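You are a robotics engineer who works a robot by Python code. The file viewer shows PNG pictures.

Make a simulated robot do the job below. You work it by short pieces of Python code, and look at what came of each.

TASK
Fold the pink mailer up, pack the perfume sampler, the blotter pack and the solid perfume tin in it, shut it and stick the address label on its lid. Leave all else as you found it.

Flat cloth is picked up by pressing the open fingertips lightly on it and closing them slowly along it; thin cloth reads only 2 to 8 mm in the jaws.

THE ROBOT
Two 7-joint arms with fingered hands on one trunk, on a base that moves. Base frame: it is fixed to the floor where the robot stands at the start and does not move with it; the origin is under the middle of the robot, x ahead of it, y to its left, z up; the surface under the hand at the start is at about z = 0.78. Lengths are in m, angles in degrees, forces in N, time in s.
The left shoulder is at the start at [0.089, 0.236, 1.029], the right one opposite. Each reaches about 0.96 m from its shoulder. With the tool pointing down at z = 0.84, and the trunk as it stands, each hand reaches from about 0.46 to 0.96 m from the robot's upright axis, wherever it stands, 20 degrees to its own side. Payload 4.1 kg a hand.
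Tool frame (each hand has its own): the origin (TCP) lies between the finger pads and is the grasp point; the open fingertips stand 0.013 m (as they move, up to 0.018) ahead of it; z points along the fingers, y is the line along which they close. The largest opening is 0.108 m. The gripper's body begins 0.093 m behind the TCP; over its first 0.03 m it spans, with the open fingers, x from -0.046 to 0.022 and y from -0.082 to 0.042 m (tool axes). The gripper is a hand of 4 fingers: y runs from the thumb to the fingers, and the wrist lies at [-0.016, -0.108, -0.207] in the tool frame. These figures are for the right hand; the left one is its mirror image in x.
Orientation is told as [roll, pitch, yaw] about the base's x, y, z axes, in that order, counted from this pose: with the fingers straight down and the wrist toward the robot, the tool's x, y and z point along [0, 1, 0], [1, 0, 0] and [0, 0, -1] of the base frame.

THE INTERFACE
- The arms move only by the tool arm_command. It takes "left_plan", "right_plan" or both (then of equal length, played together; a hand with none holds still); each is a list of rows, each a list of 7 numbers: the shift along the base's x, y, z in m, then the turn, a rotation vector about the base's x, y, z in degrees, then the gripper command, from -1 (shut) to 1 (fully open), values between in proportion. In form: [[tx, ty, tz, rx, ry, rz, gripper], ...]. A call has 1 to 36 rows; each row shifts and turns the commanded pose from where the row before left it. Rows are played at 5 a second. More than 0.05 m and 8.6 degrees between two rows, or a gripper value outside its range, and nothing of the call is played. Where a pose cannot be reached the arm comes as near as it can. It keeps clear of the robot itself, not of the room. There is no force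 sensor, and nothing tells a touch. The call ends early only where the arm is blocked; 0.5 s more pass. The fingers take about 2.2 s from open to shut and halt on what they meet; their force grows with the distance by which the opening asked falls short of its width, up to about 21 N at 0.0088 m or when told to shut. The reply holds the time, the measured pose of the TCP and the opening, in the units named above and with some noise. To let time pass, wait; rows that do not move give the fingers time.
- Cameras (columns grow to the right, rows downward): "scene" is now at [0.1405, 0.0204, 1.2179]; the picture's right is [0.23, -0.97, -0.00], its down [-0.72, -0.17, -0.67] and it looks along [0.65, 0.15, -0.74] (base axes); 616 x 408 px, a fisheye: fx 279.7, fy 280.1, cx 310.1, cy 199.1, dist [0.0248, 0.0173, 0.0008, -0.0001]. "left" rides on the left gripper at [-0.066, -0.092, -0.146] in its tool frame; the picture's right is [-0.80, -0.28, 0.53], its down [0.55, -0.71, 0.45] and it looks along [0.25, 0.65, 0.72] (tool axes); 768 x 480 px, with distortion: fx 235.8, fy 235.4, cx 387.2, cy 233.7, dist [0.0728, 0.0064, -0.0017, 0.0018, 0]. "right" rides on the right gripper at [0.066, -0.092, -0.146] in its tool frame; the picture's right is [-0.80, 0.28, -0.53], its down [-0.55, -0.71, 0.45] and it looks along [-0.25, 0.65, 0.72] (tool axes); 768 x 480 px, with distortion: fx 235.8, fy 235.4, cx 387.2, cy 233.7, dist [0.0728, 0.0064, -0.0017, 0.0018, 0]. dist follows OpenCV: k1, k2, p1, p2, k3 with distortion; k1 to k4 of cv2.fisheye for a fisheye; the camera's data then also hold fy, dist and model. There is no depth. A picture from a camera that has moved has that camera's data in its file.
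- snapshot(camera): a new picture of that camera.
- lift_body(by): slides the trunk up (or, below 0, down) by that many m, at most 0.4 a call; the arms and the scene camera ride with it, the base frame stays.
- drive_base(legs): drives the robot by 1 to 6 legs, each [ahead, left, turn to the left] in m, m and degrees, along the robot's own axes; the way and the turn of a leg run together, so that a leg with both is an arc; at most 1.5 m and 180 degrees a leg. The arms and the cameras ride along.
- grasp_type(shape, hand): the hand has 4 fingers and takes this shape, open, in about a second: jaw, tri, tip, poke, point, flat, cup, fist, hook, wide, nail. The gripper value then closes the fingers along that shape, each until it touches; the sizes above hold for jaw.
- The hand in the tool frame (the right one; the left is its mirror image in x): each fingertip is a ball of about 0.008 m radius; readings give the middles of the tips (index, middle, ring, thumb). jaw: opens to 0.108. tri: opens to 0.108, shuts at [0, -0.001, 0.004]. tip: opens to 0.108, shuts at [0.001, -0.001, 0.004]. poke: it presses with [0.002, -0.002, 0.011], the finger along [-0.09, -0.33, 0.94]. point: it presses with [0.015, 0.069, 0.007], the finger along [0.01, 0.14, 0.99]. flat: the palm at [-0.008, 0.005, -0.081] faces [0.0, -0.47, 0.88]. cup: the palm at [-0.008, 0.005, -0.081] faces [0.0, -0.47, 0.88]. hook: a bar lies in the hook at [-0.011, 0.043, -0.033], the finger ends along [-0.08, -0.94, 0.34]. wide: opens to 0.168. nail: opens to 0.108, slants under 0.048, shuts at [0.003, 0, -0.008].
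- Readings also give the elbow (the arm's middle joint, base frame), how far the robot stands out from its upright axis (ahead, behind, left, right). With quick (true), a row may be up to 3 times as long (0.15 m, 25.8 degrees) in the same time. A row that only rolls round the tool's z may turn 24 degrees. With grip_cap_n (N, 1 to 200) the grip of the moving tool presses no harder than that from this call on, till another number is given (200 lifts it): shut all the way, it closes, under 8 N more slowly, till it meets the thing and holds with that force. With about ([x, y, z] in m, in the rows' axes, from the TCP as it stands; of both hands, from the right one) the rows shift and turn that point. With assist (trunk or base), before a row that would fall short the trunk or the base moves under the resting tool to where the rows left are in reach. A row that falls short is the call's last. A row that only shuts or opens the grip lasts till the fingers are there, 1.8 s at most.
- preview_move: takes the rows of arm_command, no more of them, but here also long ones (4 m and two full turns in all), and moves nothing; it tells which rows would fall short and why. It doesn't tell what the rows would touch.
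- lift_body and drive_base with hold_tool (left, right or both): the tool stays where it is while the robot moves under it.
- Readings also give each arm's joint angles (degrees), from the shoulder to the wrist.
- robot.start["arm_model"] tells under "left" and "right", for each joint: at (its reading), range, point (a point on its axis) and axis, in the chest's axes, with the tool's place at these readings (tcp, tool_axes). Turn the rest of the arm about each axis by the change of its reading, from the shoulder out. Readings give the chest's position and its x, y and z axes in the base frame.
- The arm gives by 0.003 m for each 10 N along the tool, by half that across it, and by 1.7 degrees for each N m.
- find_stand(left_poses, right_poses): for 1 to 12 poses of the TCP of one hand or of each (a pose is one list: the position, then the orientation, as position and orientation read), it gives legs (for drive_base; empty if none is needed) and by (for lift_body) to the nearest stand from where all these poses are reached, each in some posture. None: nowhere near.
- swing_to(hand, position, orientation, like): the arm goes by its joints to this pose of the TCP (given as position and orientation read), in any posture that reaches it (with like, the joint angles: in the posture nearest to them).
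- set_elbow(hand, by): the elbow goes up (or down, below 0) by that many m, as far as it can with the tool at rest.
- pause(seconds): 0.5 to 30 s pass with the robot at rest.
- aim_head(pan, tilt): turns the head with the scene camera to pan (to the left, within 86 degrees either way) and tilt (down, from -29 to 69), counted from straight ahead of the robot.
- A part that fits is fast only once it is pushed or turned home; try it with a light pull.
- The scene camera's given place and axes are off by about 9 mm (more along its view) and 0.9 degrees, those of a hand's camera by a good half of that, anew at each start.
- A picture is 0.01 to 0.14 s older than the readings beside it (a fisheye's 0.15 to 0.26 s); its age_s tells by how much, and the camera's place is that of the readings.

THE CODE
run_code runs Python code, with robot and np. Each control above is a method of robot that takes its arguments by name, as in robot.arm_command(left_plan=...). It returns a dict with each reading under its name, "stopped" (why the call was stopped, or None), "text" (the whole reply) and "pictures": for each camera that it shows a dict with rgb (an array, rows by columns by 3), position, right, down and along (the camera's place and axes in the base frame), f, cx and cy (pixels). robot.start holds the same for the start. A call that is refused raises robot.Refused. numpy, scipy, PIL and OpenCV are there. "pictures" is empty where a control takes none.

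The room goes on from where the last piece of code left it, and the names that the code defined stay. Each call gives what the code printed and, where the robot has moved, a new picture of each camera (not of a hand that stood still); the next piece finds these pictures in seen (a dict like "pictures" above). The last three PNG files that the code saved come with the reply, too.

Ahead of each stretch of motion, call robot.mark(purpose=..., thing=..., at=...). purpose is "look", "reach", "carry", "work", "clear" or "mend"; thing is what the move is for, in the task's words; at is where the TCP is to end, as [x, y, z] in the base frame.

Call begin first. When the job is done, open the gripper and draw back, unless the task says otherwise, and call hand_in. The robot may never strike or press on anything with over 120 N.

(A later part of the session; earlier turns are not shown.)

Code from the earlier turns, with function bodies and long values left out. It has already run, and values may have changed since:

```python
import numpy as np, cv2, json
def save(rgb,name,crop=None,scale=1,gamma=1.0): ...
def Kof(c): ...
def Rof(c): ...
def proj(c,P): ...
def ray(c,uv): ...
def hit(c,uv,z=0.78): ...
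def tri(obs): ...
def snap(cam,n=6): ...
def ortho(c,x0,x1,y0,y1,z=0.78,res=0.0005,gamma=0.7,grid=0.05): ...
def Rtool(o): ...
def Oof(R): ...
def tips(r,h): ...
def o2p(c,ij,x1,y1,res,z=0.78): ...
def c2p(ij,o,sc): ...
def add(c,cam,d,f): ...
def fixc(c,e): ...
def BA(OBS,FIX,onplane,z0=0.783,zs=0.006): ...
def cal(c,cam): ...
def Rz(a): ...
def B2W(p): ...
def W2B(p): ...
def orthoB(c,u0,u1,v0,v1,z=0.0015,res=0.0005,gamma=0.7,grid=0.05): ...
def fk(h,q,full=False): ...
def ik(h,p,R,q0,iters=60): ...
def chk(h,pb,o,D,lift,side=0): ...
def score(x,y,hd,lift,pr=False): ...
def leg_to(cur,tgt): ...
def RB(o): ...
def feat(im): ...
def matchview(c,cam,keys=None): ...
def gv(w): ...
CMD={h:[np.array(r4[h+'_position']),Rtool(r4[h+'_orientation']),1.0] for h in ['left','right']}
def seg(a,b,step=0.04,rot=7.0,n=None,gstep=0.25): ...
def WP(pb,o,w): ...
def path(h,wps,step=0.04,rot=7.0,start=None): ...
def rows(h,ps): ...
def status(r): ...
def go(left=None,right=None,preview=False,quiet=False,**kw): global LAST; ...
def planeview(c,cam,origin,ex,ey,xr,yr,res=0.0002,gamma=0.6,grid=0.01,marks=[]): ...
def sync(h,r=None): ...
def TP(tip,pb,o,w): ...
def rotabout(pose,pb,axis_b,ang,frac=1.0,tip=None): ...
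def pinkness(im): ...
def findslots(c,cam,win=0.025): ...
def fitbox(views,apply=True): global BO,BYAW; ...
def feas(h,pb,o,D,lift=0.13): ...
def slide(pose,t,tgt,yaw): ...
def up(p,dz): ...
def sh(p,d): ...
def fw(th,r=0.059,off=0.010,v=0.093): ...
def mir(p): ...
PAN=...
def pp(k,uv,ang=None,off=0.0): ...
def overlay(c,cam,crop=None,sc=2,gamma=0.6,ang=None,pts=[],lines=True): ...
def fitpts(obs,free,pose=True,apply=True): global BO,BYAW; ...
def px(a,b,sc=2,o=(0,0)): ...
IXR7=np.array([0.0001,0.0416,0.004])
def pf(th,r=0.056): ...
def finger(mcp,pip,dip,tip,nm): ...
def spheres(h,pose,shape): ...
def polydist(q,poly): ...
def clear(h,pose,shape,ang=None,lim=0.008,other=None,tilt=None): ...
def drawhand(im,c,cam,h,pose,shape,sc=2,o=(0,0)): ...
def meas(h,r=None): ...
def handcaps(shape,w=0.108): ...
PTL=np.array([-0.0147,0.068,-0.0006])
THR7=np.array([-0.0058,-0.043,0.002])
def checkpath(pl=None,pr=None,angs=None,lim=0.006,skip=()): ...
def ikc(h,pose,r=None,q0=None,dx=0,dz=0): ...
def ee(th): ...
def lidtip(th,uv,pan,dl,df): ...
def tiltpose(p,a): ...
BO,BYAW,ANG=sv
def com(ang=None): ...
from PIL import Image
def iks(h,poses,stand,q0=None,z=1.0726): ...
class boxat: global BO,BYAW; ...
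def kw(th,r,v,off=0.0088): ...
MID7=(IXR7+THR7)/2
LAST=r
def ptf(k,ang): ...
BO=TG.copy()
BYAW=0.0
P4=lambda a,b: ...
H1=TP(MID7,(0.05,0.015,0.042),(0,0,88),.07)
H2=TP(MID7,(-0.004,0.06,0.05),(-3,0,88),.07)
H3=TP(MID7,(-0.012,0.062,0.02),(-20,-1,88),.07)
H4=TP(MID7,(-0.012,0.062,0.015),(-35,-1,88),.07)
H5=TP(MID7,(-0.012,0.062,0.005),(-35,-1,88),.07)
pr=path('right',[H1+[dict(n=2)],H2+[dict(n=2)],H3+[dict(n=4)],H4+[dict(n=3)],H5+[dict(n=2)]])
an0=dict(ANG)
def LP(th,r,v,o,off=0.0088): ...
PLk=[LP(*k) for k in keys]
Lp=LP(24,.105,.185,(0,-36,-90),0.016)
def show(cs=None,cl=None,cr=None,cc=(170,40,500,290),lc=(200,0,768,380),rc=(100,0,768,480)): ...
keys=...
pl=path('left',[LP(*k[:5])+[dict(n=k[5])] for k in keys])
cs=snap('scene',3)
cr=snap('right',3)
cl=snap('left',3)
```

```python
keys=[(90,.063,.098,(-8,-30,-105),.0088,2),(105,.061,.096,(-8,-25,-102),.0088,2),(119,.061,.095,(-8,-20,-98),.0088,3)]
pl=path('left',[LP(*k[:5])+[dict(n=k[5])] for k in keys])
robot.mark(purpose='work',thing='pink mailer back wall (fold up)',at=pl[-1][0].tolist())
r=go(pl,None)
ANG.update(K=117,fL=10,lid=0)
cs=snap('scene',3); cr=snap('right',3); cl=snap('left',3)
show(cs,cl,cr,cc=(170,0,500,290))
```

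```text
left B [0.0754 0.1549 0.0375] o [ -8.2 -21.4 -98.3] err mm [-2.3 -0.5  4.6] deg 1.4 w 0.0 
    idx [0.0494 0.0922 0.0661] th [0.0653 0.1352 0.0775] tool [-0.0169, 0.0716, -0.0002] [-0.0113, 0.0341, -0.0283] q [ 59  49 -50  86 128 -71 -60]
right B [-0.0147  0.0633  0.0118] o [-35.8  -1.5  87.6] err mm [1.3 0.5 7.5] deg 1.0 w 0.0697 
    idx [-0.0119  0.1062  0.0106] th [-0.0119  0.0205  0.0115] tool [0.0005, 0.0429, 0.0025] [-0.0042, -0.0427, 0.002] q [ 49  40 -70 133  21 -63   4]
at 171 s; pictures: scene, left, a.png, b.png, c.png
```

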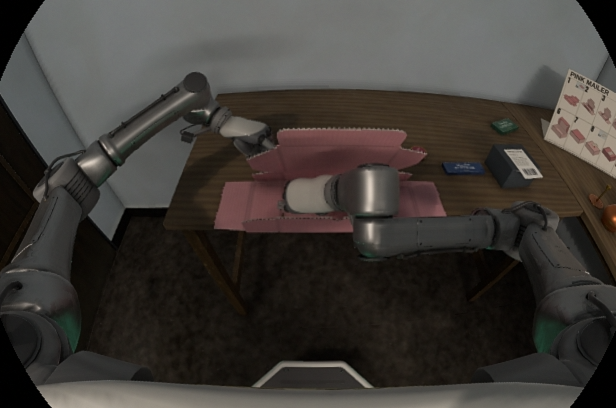

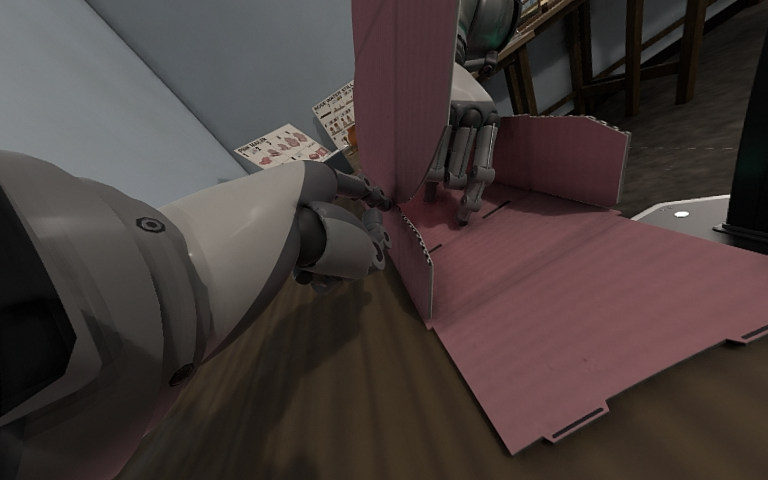

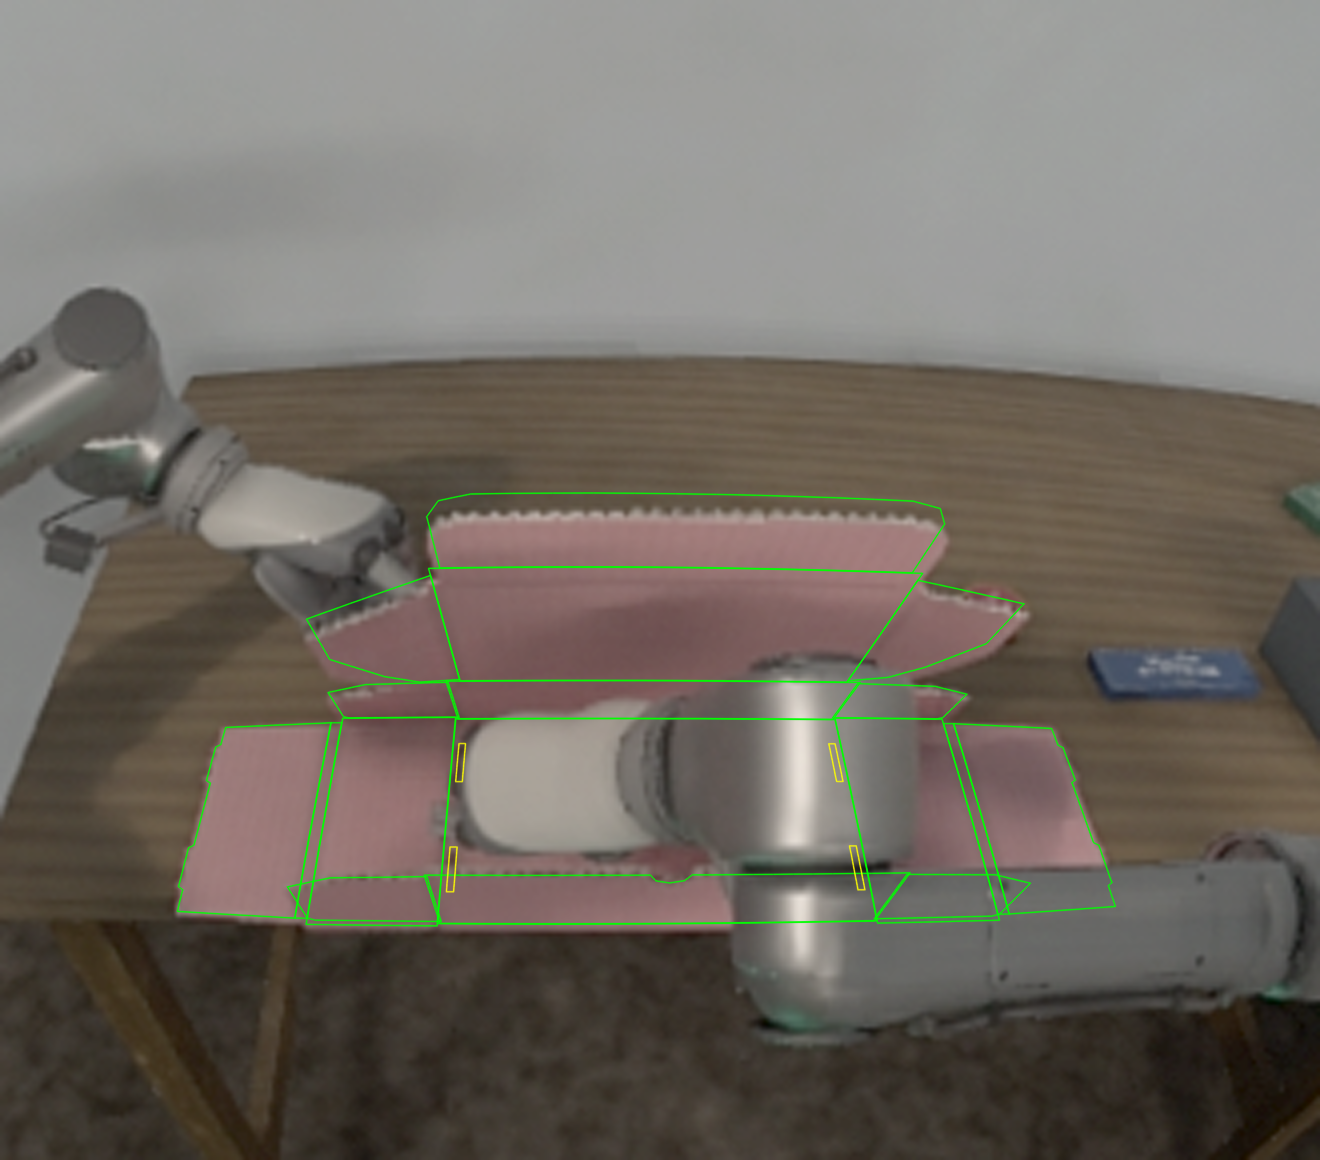

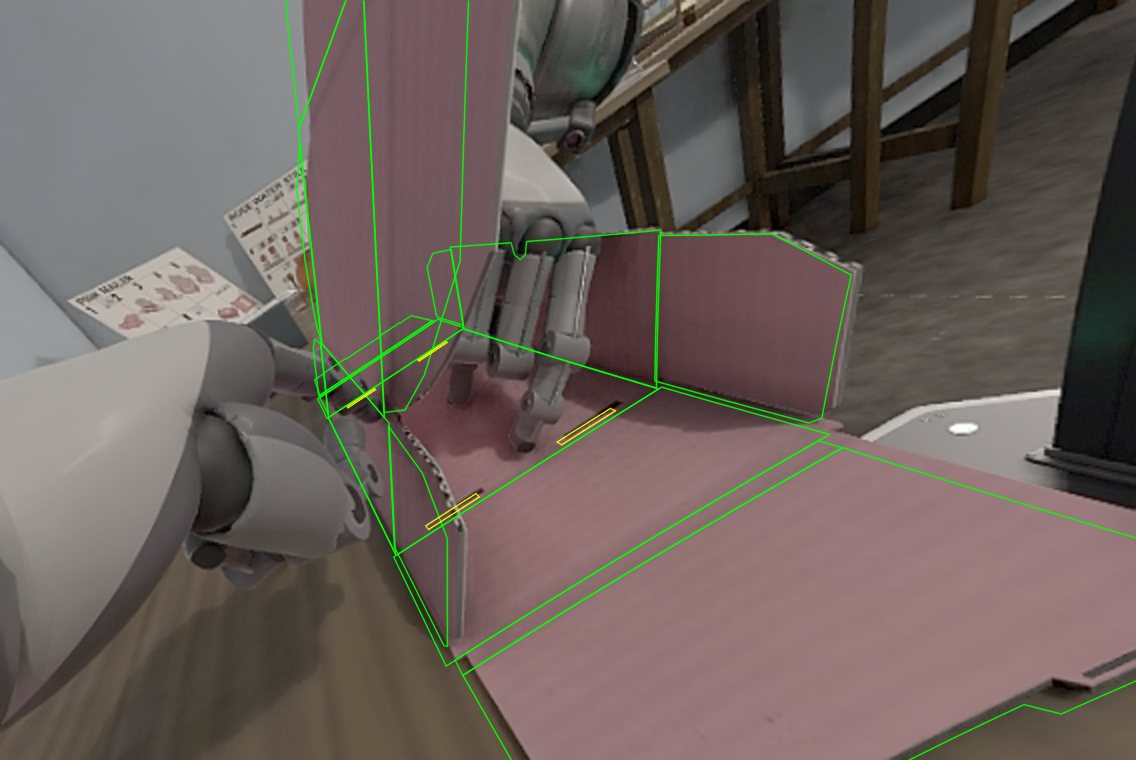

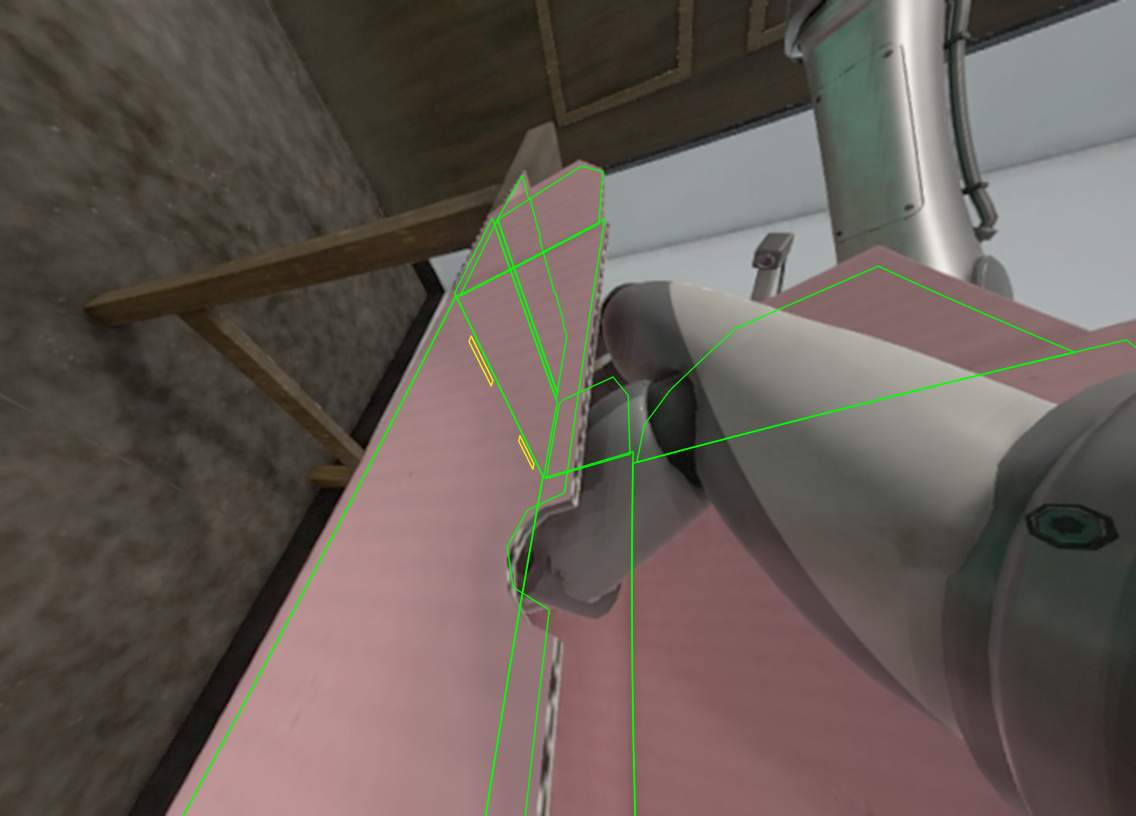

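```python
fitbox([(cl,'left')],apply=False)
ANG.update(F=77.0)
S1=TP(MID7,(-0.03,0.062,0.05),(-30,-1,88),.07)
S2=TP(MID7,(-0.07,0.062,0.092),(-28,-1,88),.07)
S3=TP(MID7,(-0.112,0.063,0.088),(-36,-1,88),.07)
S4=TP(MID7,(-0.118,0.063,0.05),(-52,0,89),.07)
S5=TP(MID7,(-0.095,0.063,0.034),(-68,2,90),.07)
for o in iks('right',[S1,S2,S3,S4,S5],(-0.16,0.494,-1.2)): print(o)
print(W2B(S5[0]+S5[1]@IXR7),W2B(S5[0]+S5[1]@THR7))
keysb=[(100,.062,.093,(-8,-26,-102),.0088,2),(80,.061,.088,(-8,-30,-105),.0088,2),(60,.061,.088,(-8,-31,-107),.0088,2)]
pl=path('left',[LP(*k[:5])+[dict(n=k[5])] for k in keysb])
pr=[CMD['right']]*6+path('right',[up(CMD['right'],0.012)+[dict(n=1)],S1,S2,S3,S4,S5+[dict(n=3)]])
checkpath(pl,pr,[dict(K=k) for k in (110,100,90,80,70,65)],lim=0.004,skip=('base:i3','base:t2','TABLE:i3','TABLE:t2','base:i2','oL:i3'))
go(pl,pr,preview=True);
```

```text
[]
too few
(array([ 57,  43, -69, 137,  33, -66,   9]), np.float64(0.0), 6, array([0.23, 0.06, 0.95]))
(array([ 64,  45, -70, 142,  38, -69,  18]), np.float64(27.4), 2, array([0.24, 0.06, 0.99]))
(array([ 63,  42, -79, 142,  20, -79,  23]), np.float64(97.2), 2, array([0.24, 0.07, 0.97]))
(array([ 48,  35, -88, 142, -10, -85,   8]), np.float64(57.4), 2, array([0.2 , 0.09, 0.87]))
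(array([ 36,  34, -87, 140, -30, -74,  -6]), np.float64(0.0), 4, array([0.14, 0.08, 0.81]))
[-0.0952  0.1052  0.0294] [-0.0948  0.0208  0.0386]
0 L {'K:i3': 1} R {'F:palm': 1, 'TABLE:i2': 4}
1 L {'K:i3': 0, 'lid:i3': 3, 'K:i2': 4, 'lid:i2': 4} R {'F:palm': 1, 'TABLE:i2': 4}
2 L {'K:i3': 0, 'K:i2': 2, 'lid:i3': 2, 'lid:i2': 2} R {'F:palm': 1, 'TABLE:i2': 4}
3 L {'K:i3': 0, 'K:i2': 0, 'lid:i2': 0, 'lid:i3': 1, 'fL:i2': 4} R {'F:palm': 1, 'TABLE:i2': 4}
4 L {'K:i2': -2, 'lid:i2': -2, 'K:i3': -1, 'lid:i3': -1, 'fL:i1': -1, 'lid:i1': 0, 'fL:i2': 0} R {'F:palm': 1, 'TABLE:i2': 4}
5 L {'K:i2': 2, 'lid:i2': 2, 'fL:i1': 2, 'K:i3': 3, 'lid:i3': 3, 'lid:i1': 3, 'fL:i2': 3} R {'F:palm': 1, 'TABLE:i2': 4}
6 L {'K:i2': 2, 'lid:i2': 2, 'fL:i1': 2, 'K:i3': 3, 'lid:i3': 3, 'lid:i1': 3, 'fL:i2': 3} R {}
7 L {'K:i2': 2, 'lid:i2': 2, 'fL:i1': 2, 'K:i3': 3, 'lid:i3': 3, 'lid:i1': 3, 'fL:i2': 3} R {}
8 L {'K:i2': 2, 'lid:i2': 2, 'fL:i1': 2, 'K:i3': 3, 'lid:i3': 3, 'lid:i1': 3, 'fL:i2': 3} R {}
9 L {'K:i2': 2, 'lid:i2': 2, 'fL:i1': 2, 'K:i3': 3, 'lid:i3': 3, 'lid:i1': 3, 'fL:i2': 3} R {}
10 L {'K:i2': 2, 'lid:i2': 2, 'fL:i1': 2, 'K:i3': 3, 'lid:i3': 3, 'lid:i1': 3, 'fL:i2': 3} R {}
11 L {'K:i2': 2, 'lid:i2': 2, 'fL:i1': 2, 'K:i3': 3, 'lid:i3': 3, 'lid:i1': 3, 'fL:i2': 3} R {}
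12 L {'K:i2': 2, 'lid:i2': 2, 'fL:i1': 2, 'K:i3': 3, 'lid:i3': 3, 'lid:i1': 3, 'fL:i2': 3} R {}
13 L {'K:i2': 2, 'lid:i2': 2, 'fL:i1': 2, 'K:i3': 3, 'lid:i3': 3, 'lid:i1': 3, 'fL:i2': 3} R {}
14 L {'K:i2': 2, 'lid:i2': 2, 'fL:i1': 2, 'K:i3': 3, 'lid:i3': 3, 'lid:i1': 3, 'fL:i2': 3} R {}
15 L {'K:i2': 2, 'lid:i2': 2, 'fL:i1': 2, 'K:i3': 3, 'lid:i3': 3, 'lid:i1': 3, 'fL:i2': 3} R {}
16 L {'K:i2': 2, 'lid:i2': 2, 'fL:i1': 2, 'K:i3': 3, 'lid:i3': 3, 'lid:i1': 3, 'fL:i2': 3} R {}
17 L {'K:i2': 2, 'lid:i2': 2, 'fL:i1': 2, 'K:i3': 3, 'lid:i3': 3, 'lid:i1': 3, 'fL:i2': 3} R {'F:t2': 0, 'F:i3': 3}
18 rows; right hand would fall short: row 13, 14, 15, 17 (row 13: joint 3, 4 at its end (1 is at the shoulder); short by 0.011 m and 5.0 degrees; another posture of the arm reaches the last pose; with assist the robot looks for a place from which the rows are in reach)
left fingertips at the last pose, as now bent (base frame): [[0.49, 0.522, 0.831], [0.554, 0.602, 0.838], [0.571, 0.601, 0.841], [0.513, 0.562, 0.835]]
right fingertips at the last pose, as now bent (base frame): [[0.284, 0.544, 0.809], [0.236, 0.5, 0.841], [0.235, 0.496, 0.859], [0.282, 0.459, 0.817]]
at 171 s; pictures: scene
```

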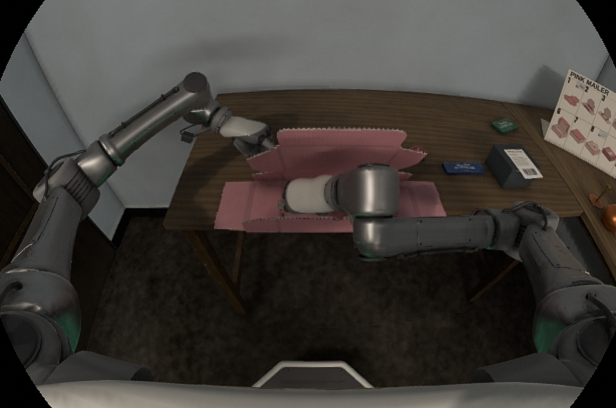

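```python
S1=TP(MID7,(-0.025,0.062,0.055),(-22,-1,88),.07)
S2=TP(MID7,(-0.07,0.066,0.092),(-10,-1,88),.07)
S3=TP(MID7,(-0.118,0.07,0.085),(-14,-1,88),.07)
S4=TP(MID7,(-0.117,0.07,0.048),(-32,-2,89),.07)
S45=TP(MID7,(-0.105,0.066,0.036),(-52,-2,89),.07)
S5=TP(MID7,(-0.096,0.063,0.034),(-68,-3,89),.07)
for o in iks('right',[S1,S2,S3,S4,S45,S5],(-0.16,0.494,-1.2)): print(o)
print(W2B(S5[0]+S5[1]@IXR7),W2B(S5[0]+S5[1]@THR7))
keysb=[(100,.062,.093,(-8,-26,-102),.0088,2),(80,.061,.088,(-8,-29,-106),.0088,2),(60,.06,.088,(-10,-29,-108),.0088,2)]
pl=path('left',[LP(*k[:5])+[dict(n=k[5])] for k in keysb])
pr=[CMD['right']]*6+path('right',[up(CMD['right'],0.012)+[dict(n=1)],S1,S2,S3,S4,S45,S5+[dict(n=3)]])
checkpath(pl[-1:],pr[6:],[dict(K=63)],lim=0.004,skip=('base:i3','base:t2','TABLE:i3','TABLE:t2','base:i2','oL:i3','K:i2','lid:i2','fL:i1','K:i3','lid:i3','lid:i1','fL:i2'))
go(pl,pr,preview=True);
```

```text
(array([ 60,  44, -66, 135,  47, -63,   8]), np.float64(0.0), 9, array([0.23, 0.06, 0.97]))
(array([ 67,  46, -63, 137,  65, -63,  14]), np.float64(0.0), 6, array([0.25, 0.06, 1.02]))
(array([ 67,  45, -69, 142,  52, -66,  24]), np.float64(38.7), 2, array([0.25, 0.06, 1.01]))
(array([ 61,  42, -84, 142,  17, -72,  24]), np.float64(64.6), 2, array([0.24, 0.07, 0.96]))
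(array([ 49,  37, -90, 142, -13, -78,  12]), np.float64(28.1), 2, array([0.2 , 0.08, 0.88]))
(array([ 35,  34, -87, 138, -34, -71,   0]), np.float64(0.0), 5, array([0.13, 0.08, 0.81]))
[-0.0954  0.1054  0.0331] [-0.0966  0.0206  0.0349]
15 L {} R {'F:t2': 2, 'F:i3': 3}
22 rows; every row is in reach
left fingertips at the last pose, as now bent (base frame): [[0.489, 0.522, 0.83], [0.556, 0.6, 0.84], [0.574, 0.598, 0.842], [0.514, 0.561, 0.836]]
right fingertips at the last pose, as now bent (base frame): [[0.284, 0.545, 0.814], [0.236, 0.498, 0.84], [0.234, 0.493, 0.859], [0.281, 0.459, 0.813]]
at 171 s; pictures: scene
```

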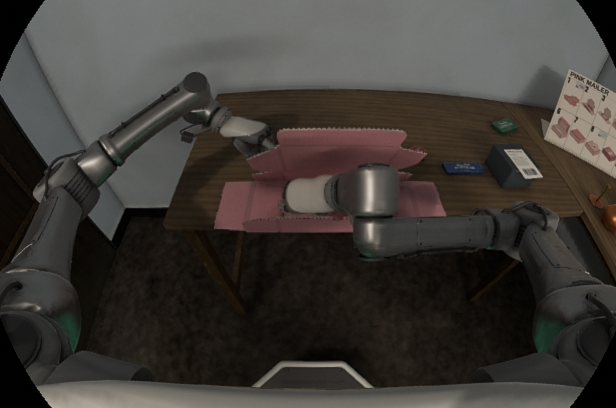

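```python
robot.mark(purpose='reach',thing='pink mailer front wall (stop for the box)',at=S5[0].tolist())
r=go(pl,pr)
ANG.update(K=66,fL=10,lid=0)
cs=snap('scene',3); cr=snap('right',3); cl=snap('left',3)
show(cs,cl,cr,cc=(170,0,500,290)); print(r['chest position'])
```

```text
left B [0.1465 0.1395 0.012 ] o [ -10.1  -28.8 -107.9] err mm [ 0.8  0.8 -0.8] deg 0.2 w 0.0 
    idx [0.1149 0.088  0.0468] th [0.1359 0.1266 0.0546] tool [-0.0145, 0.0682, 0.0003] [-0.0113, 0.0341, -0.0283] q [ 70  27 -47  37 129 -98 -84]
right B [-0.0992  0.0633  0.0329] o [-68.1  -2.9  89.2] err mm [ 0.6 -0.6  0.4] deg 0.3 w 0.0705 
    idx [-0.0949  0.1045  0.0335] th [-0.0964  0.0204  0.0339] tool [0.0, 0.0413, 0.0041] [-0.0042, -0.0427, 0.002] q [  91   24 -138  140  -30  -99   60]
[-0.1565, 0.4942, 1.0701]
at 177 s; pictures: scene, right, left, a.png, b.png, c.png
```

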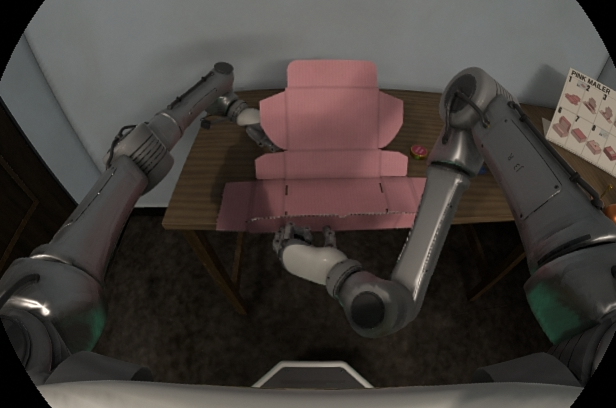

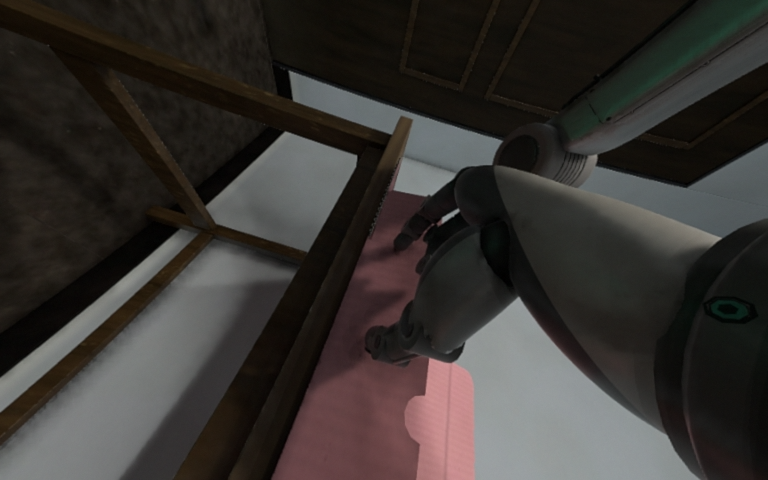

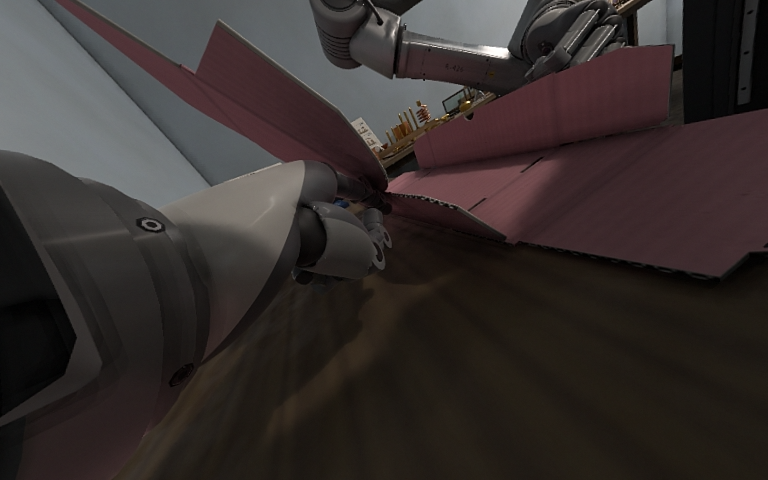

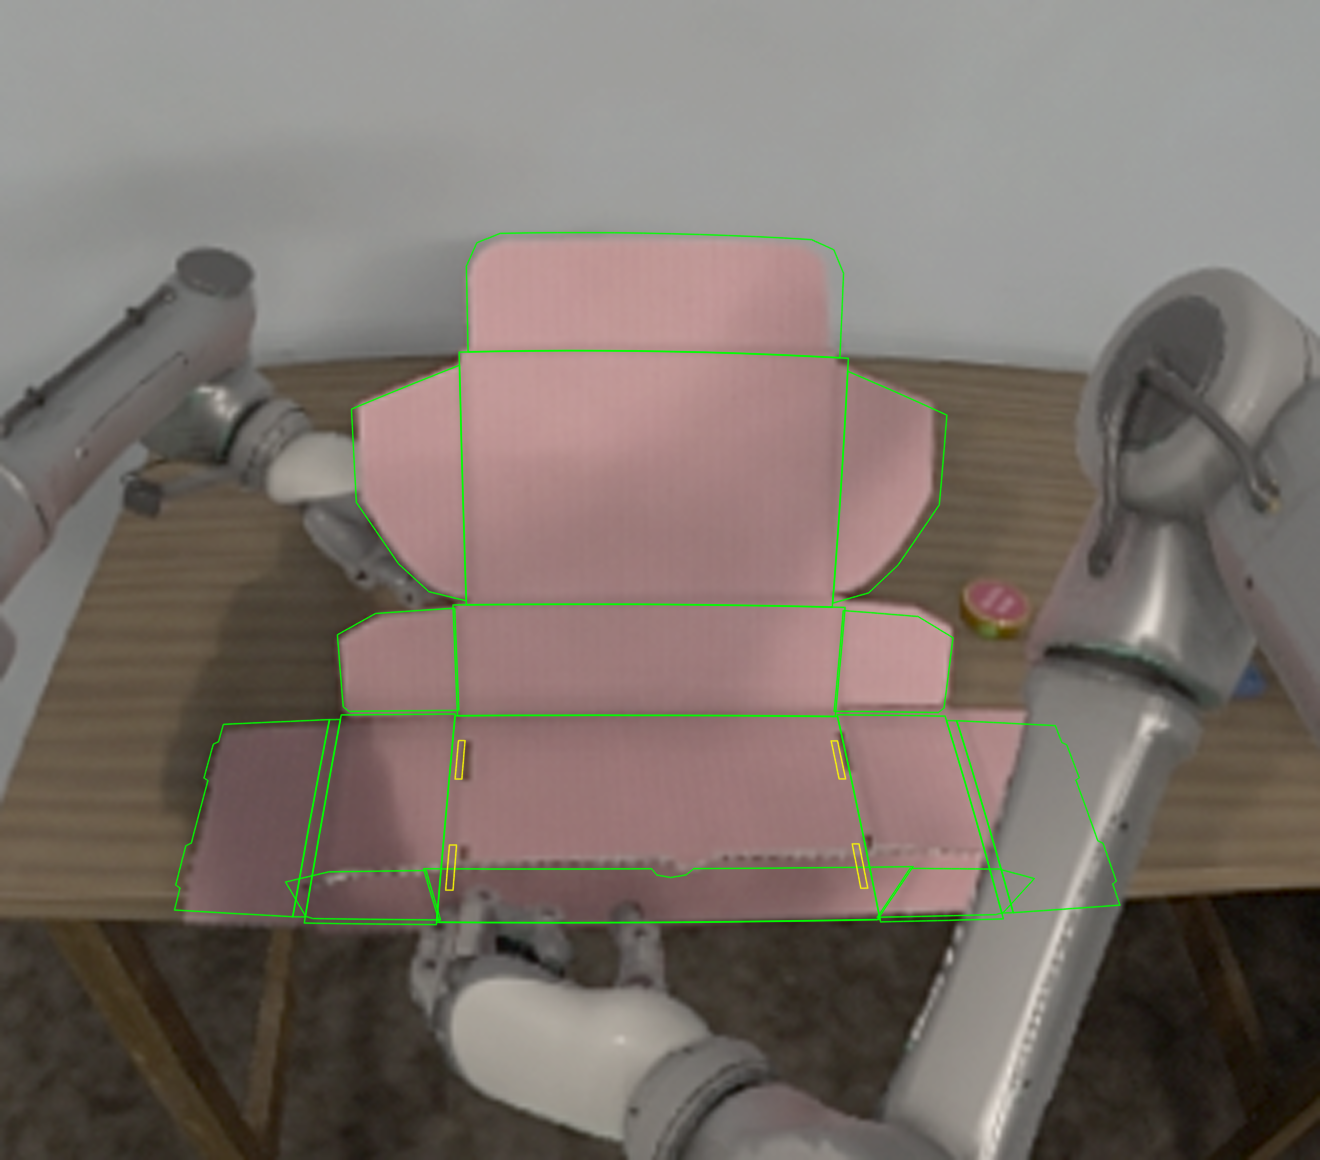

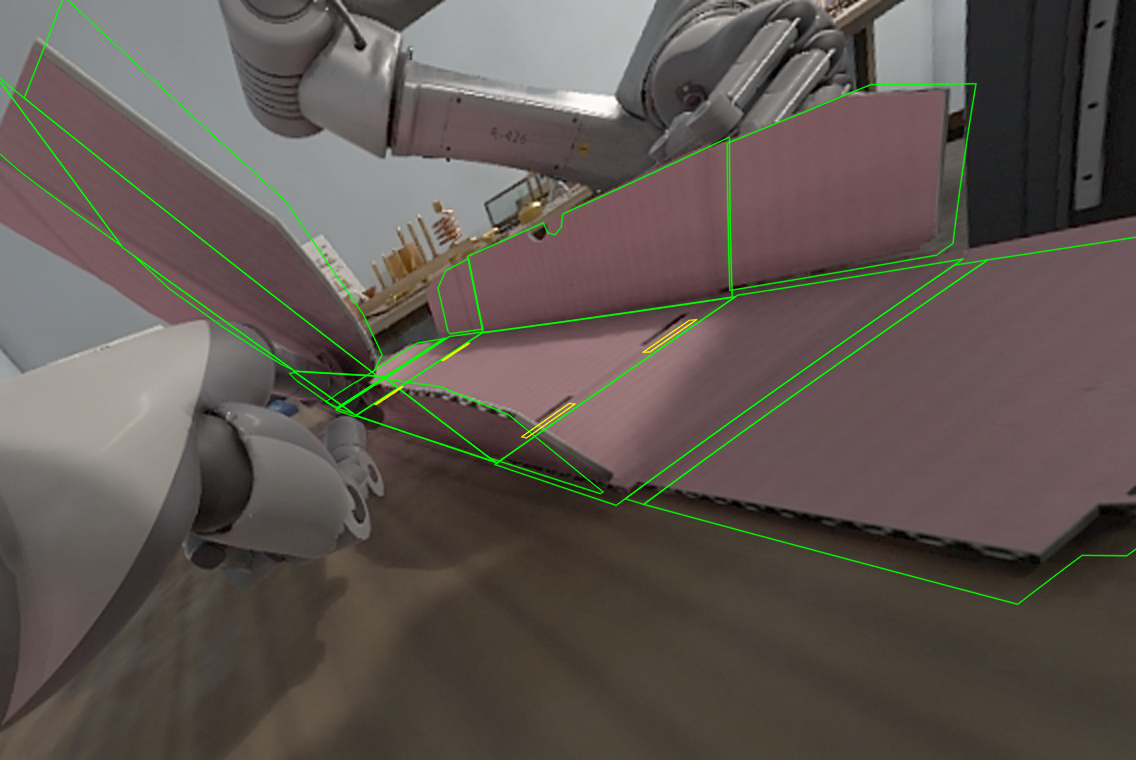

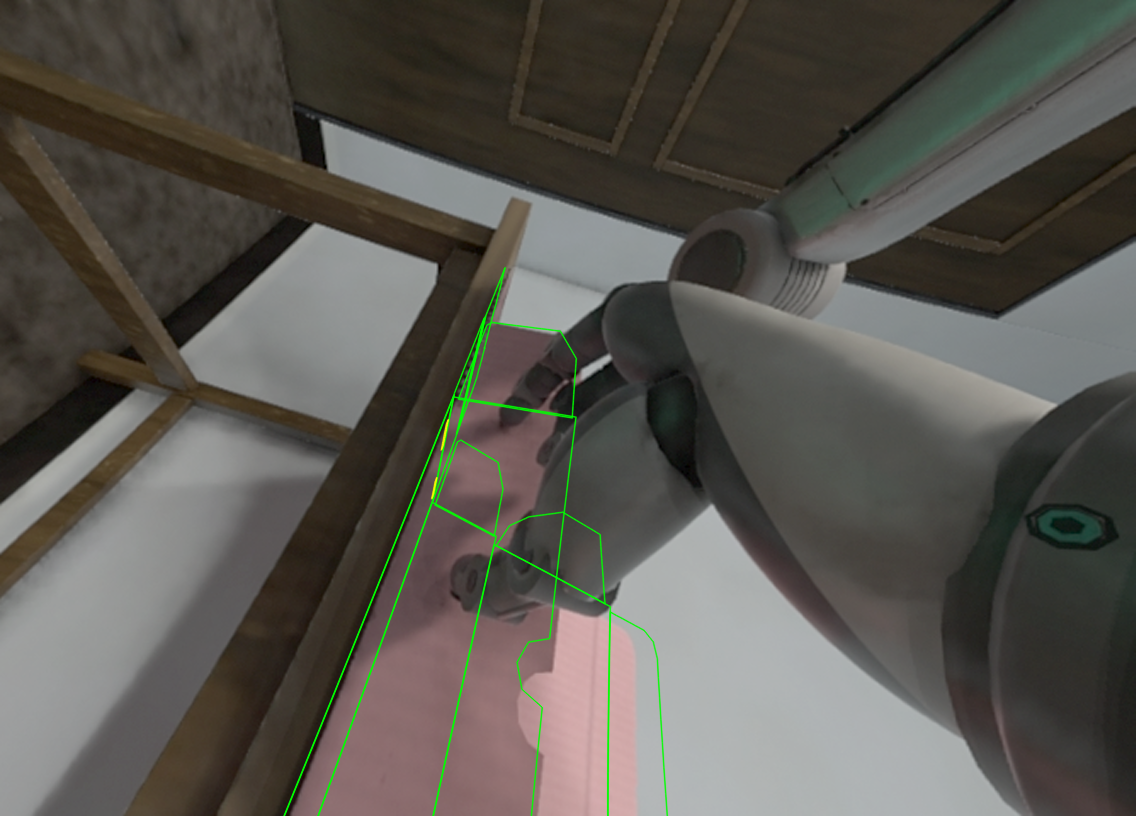

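```python
P4=lambda a,b:px(a,b,4,(170,0)); PL2=lambda a,b:px(a,b,2,(200,0)); PR17=lambda a,b:px(a,b,1.7,(100,0))
obs=[(cs,'scene','base',(0.04,0.114),P4(467,762)),(cs,'scene','base',(0.04,-0.114),P4(845,752)),(cs,'scene','iL',(-0.071,0.2675),P4(184,918)),(cs,'scene','fR',(0.267,-0.1715),P4(932,403)),(cs,'scene','fL',(0.267,0.1715),P4(360,410)),
(cl,'left','base',(0.04,0.114),PL2(553,410)),(cl,'left','base',(-0.04,0.114),PL2(664,329)),(cl,'left','fL',(0.267,0.1715),PL2(40,41)),(cl,'left','eFL',(-0.13,0.1895),PL2(948,91)),(cl,'left','F',(-0.137,0),PL2(541,238)),(cr,'right','F',(-0.137,0),PR17(517,706))]
fitpts(obs,['K','F','fL'])
print(BO,BYAW,r['right_elbow'],r['left_elbow'])
def armclear(h,ang,r=None):
    r=r or LAST; e=np.array(r[h+'_elbow']); w=np.array(r[h+'_position'])+Rtool(r[h+'_orientation'])@np.array([0.016 if h=='left' else -0.016,-0.108,-0.207])
    Pb=W2B(np.linspace(e,w,30)); out={}
    for k in PAN:
        R,t=ptf(k,ang); q=(Pb-t)@R; out[k]=np.hypot(polydist(q[:,:2],PAN[k][3]),q[:,2]).min()
    k=min(out,key=out.get); return k,round(out[k],3)
for K in range(90,160,10): print(K,armclear('right',dict(ANG,K=K)))
```

```text
shift mm [ 3.  -4.9] turn 3.8 {'K': np.float64(68.3), 'F': np.float64(75.6), 'fL': np.float64(-15.3)} res [-0.9  0.7 -1.7 -1.4  0.5  3.5  1.   0.2 -3.1  0.5 -0.7  2.3 -1.   1.6  2.4  1.5 -1.1 -1.   0.7  1.1 -4.9 -3.2]
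[0.3794 0.432  0.78  ] 2.6814175675388925 [0.3097, 0.2239, 1.082] [0.3029, 0.7937, 0.9943]
90 ('F', np.float64(0.166))
100 ('T', np.float64(0.153))
110 ('T', np.float64(0.121))
120 ('T', np.float64(0.092))
130 ('T', np.float64(0.069))
140 ('T', np.float64(0.056))
150 ('T', np.float64(0.06))
at 177 s; pictures: none, as the robot has not moved
```

```python
ANG.update(fL=8,K=62)
fitpts(obs[:10],['K','F'])
print(BO,BYAW)
robot.mark(purpose='reach',thing='pink mailer front wall (elbow clear of the lid)',at=CMD['right'][0].tolist())
r=robot.set_elbow(hand='right',by=-0.17); LAST=r; status(r); print(r['right_elbow'],r['text'][:200] if r['stopped'] else '')
for K in range(110,160,10): print(K,armclear('right',dict(ANG,K=K)))
cs=snap('scene',3); cr=snap('right',3); cl=snap('left',3)
show(cs,cl,cr,cc=(170,0,500,290))
```

```text
shift mm [-2.   1.8] turn -1.7 {'K': np.float64(61.8), 'F': np.float64(81.5)} res [-1.2  0.3 -1.5  0.2 -0.8  1.2 -0.2  0.8 -2.6  0.1 -1.3  3.1  0.7  2.   1.3  0.8 -0.2 -0.2  0.4  0.8]
[0.3774 0.4338 0.78  ] 0.9726967969343563
left B [0.1505 0.1369 0.0117] o [ -10.   -28.8 -110.1] err mm [ 0.6  0.5 -1.1] deg 0.2 w 0.1039 
    idx [0.1169 0.0866 0.0465] th [0.1393 0.1244 0.0543] tool [-0.0145, 0.0682, 0.0003] [-0.0113, 0.0341, -0.0283] q [ 70  27 -46  36 129 -98 -84]
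right B [-0.0976  0.0697  0.0329] o [-68.1  -2.9  87. ] err mm [ 0.7 -1.   0.4] deg 0.2 w 0.0699 
    idx [-0.0928  0.1117  0.0344] th [-0.0964  0.0267  0.0339] tool [-0.0004, 0.0423, 0.0027] [-0.0042, -0.0427, 0.002] q [  57   37 -108  139  -36  -82   23]
[0.2272, 0.0944, 0.9099] 
110 ('eFR', np.float64(0.144))
120 ('eFR', np.float64(0.144))
130 ('eFR', np.float64(0.144))
140 ('T', np.float64(0.126))
150 ('T', np.float64(0.088))
at 179 s; pictures: scene, left, a.png, b.png, c.png
```

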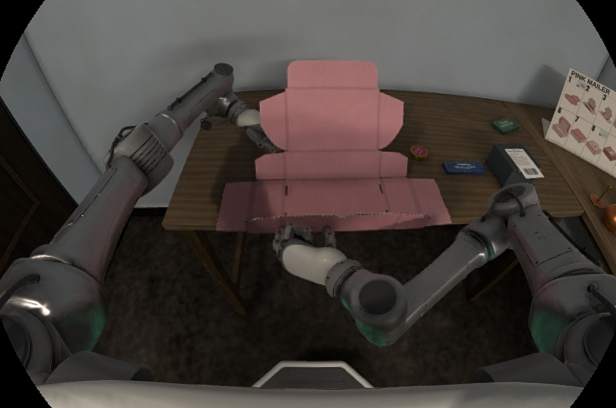

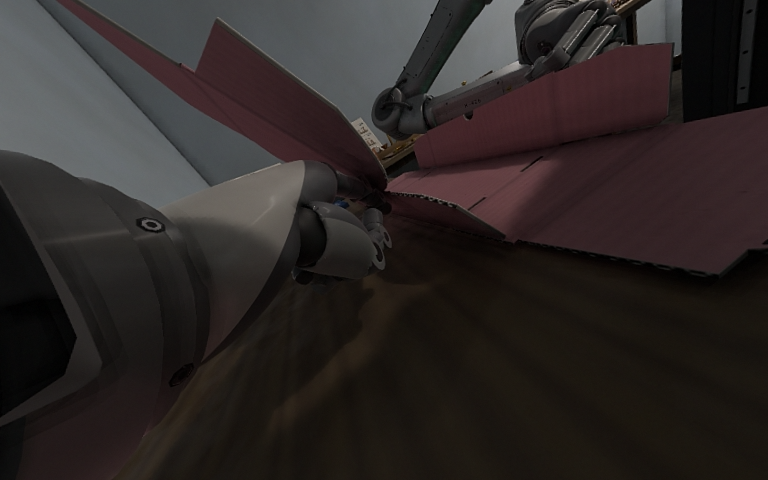

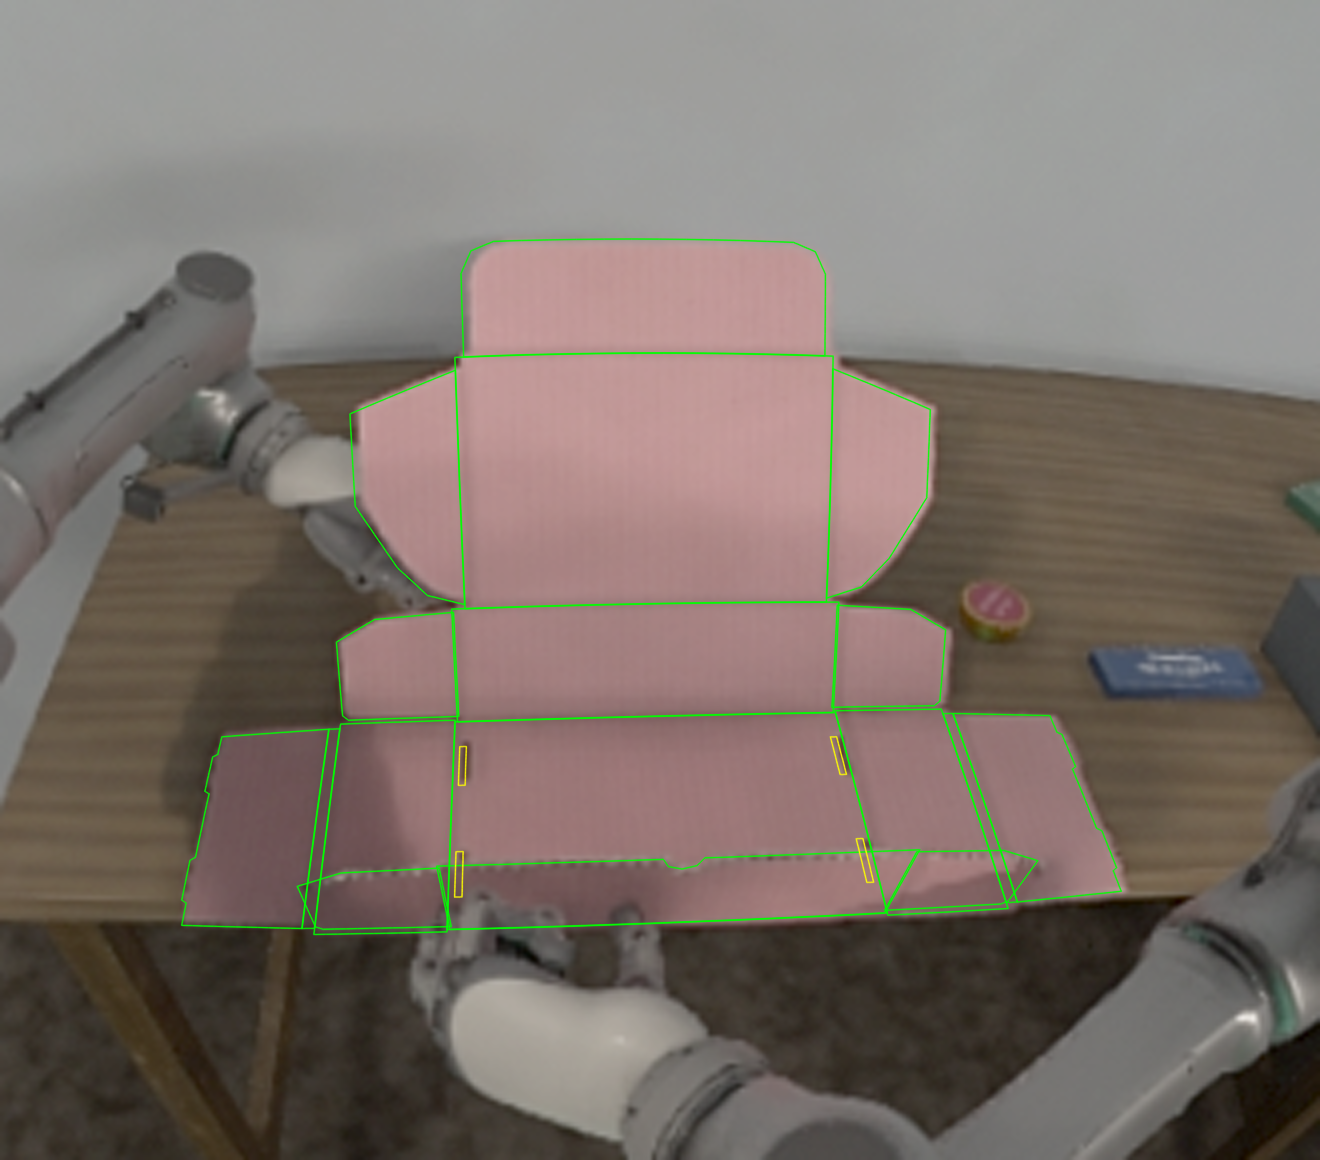

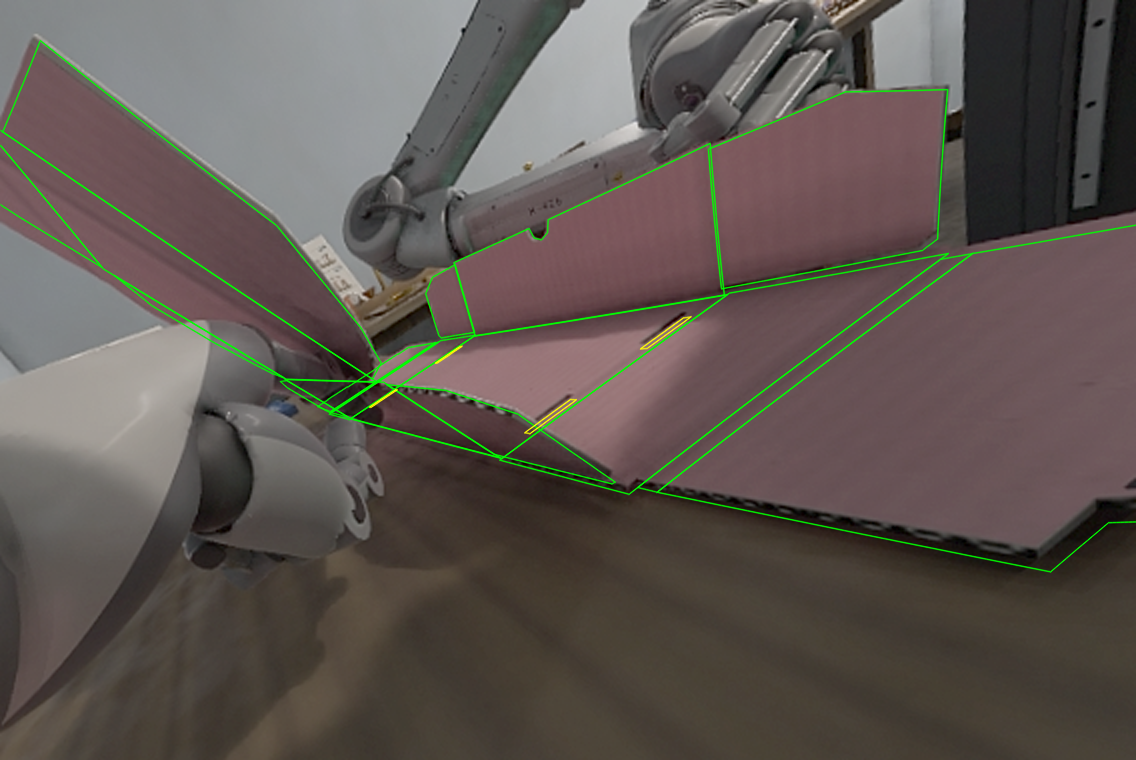

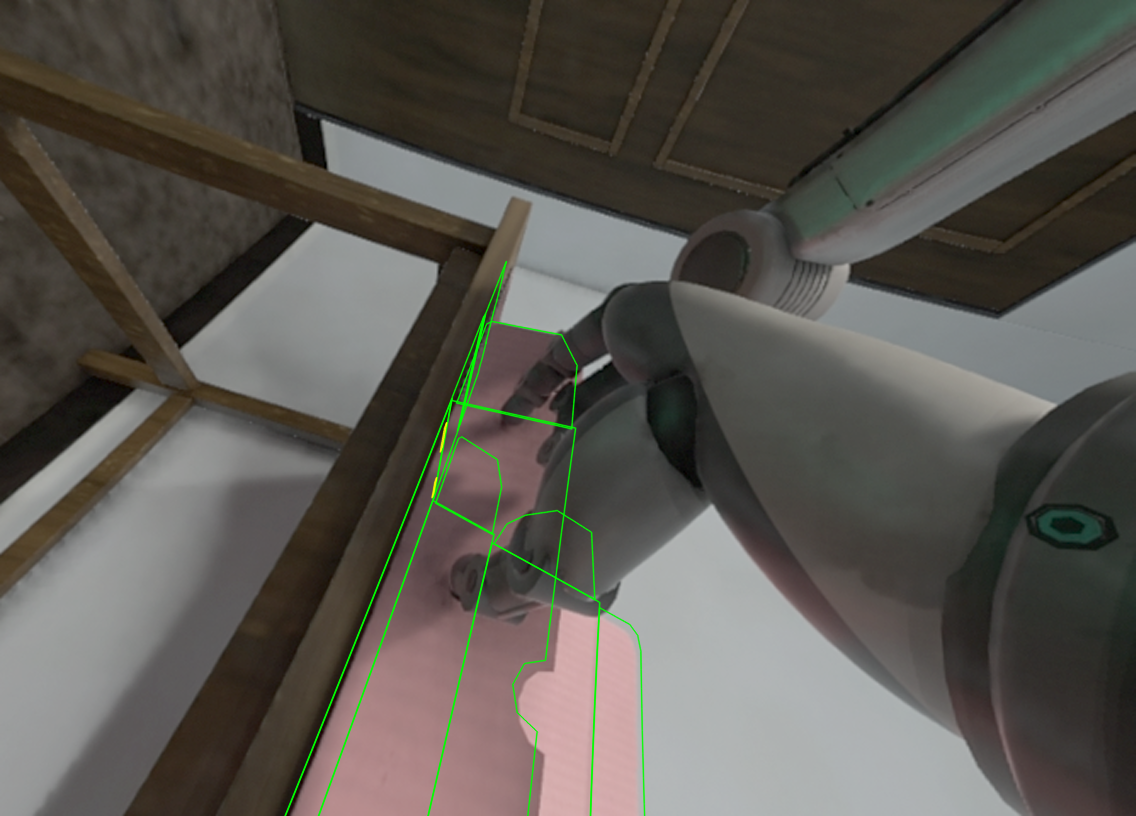

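```python
BO=BO+[0,-0.0015,0]
S6=TP(MID7,(-0.0945,0.061,0.034),(-69,-3,88),.07)
def LPs(th,r,v,o,s): return sh(LP(th,r,v,o),(s,0,0))
keys=[(70,.06,.085,(-10,-29,-108),0,1),(85,.059,.082,(-10,-27,-106),-.005,2),(103,.058,.08,(-12,-22,-102),-.012,3),(126,.058,.08,(-16,-13,-97),-.017,4)]
pl=path('left',[LPs(*k[:5])+[dict(n=k[5])] for k in keys]); pr=path('right',[S6+[dict(n=1)]])
for k in keys:
    print(k[0],clear('left',LP(*k[:4]),'point',dict(ANG,K=k[0]),0.005))
robot.mark(purpose='work',thing='pink mailer back wall (crease)',at=pl[-1][0].tolist())
r=go([CMD['left']]+pl,pr)
BO0=BO.copy(); BO=B2W((-0.017,0,0)); ANG.update(K=122,F=108)
cs=snap('scene',3); cr=snap('right',3); cl=snap('left',3)
show(cs,cl,cr,cc=(170,40,500,290))
```

```text
70 {'K:i2': -1, 'lid:i3': -1, 'lid:i2': -1, 'K:i3': 0, 'lid:i1': 1, 'fL:i1': 1, 'fL:i2': 2}
85 {'K:i3': 0, 'K:i2': 1, 'lid:i2': 1, 'lid:i3': 2}
103 {'K:i3': 0}
126 {'K:i3': 1}
left B [0.0528 0.1433 0.0344] o [-16.  -13.  -96.6] err mm [-1.6  0.3  1.1] deg 0.4 w 0.0 
    idx [0.0302 0.08   0.0544] th [0.0467 0.1174 0.0716] tool [-0.0159, 0.0683, -0.0004] [-0.0113, 0.0341, -0.0283] q [ 64  50 -57  92 125 -69 -47]
right B [-0.0973  0.0606  0.033 ] o [-69.   -2.9  88. ] err mm [ 1.  -1.4  0.5] deg 0.1 w 0.0706 
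    idx [-0.0912  0.1023  0.0346] th [-0.0949  0.0173  0.0351] tool [-0.0012, 0.042, 0.0045] [-0.0054, -0.043, 0.0021] q [  57   40 -109  139  -39  -79   23]
at 182 s; pictures: scene, right, left, a.png, b.png, c.png
```

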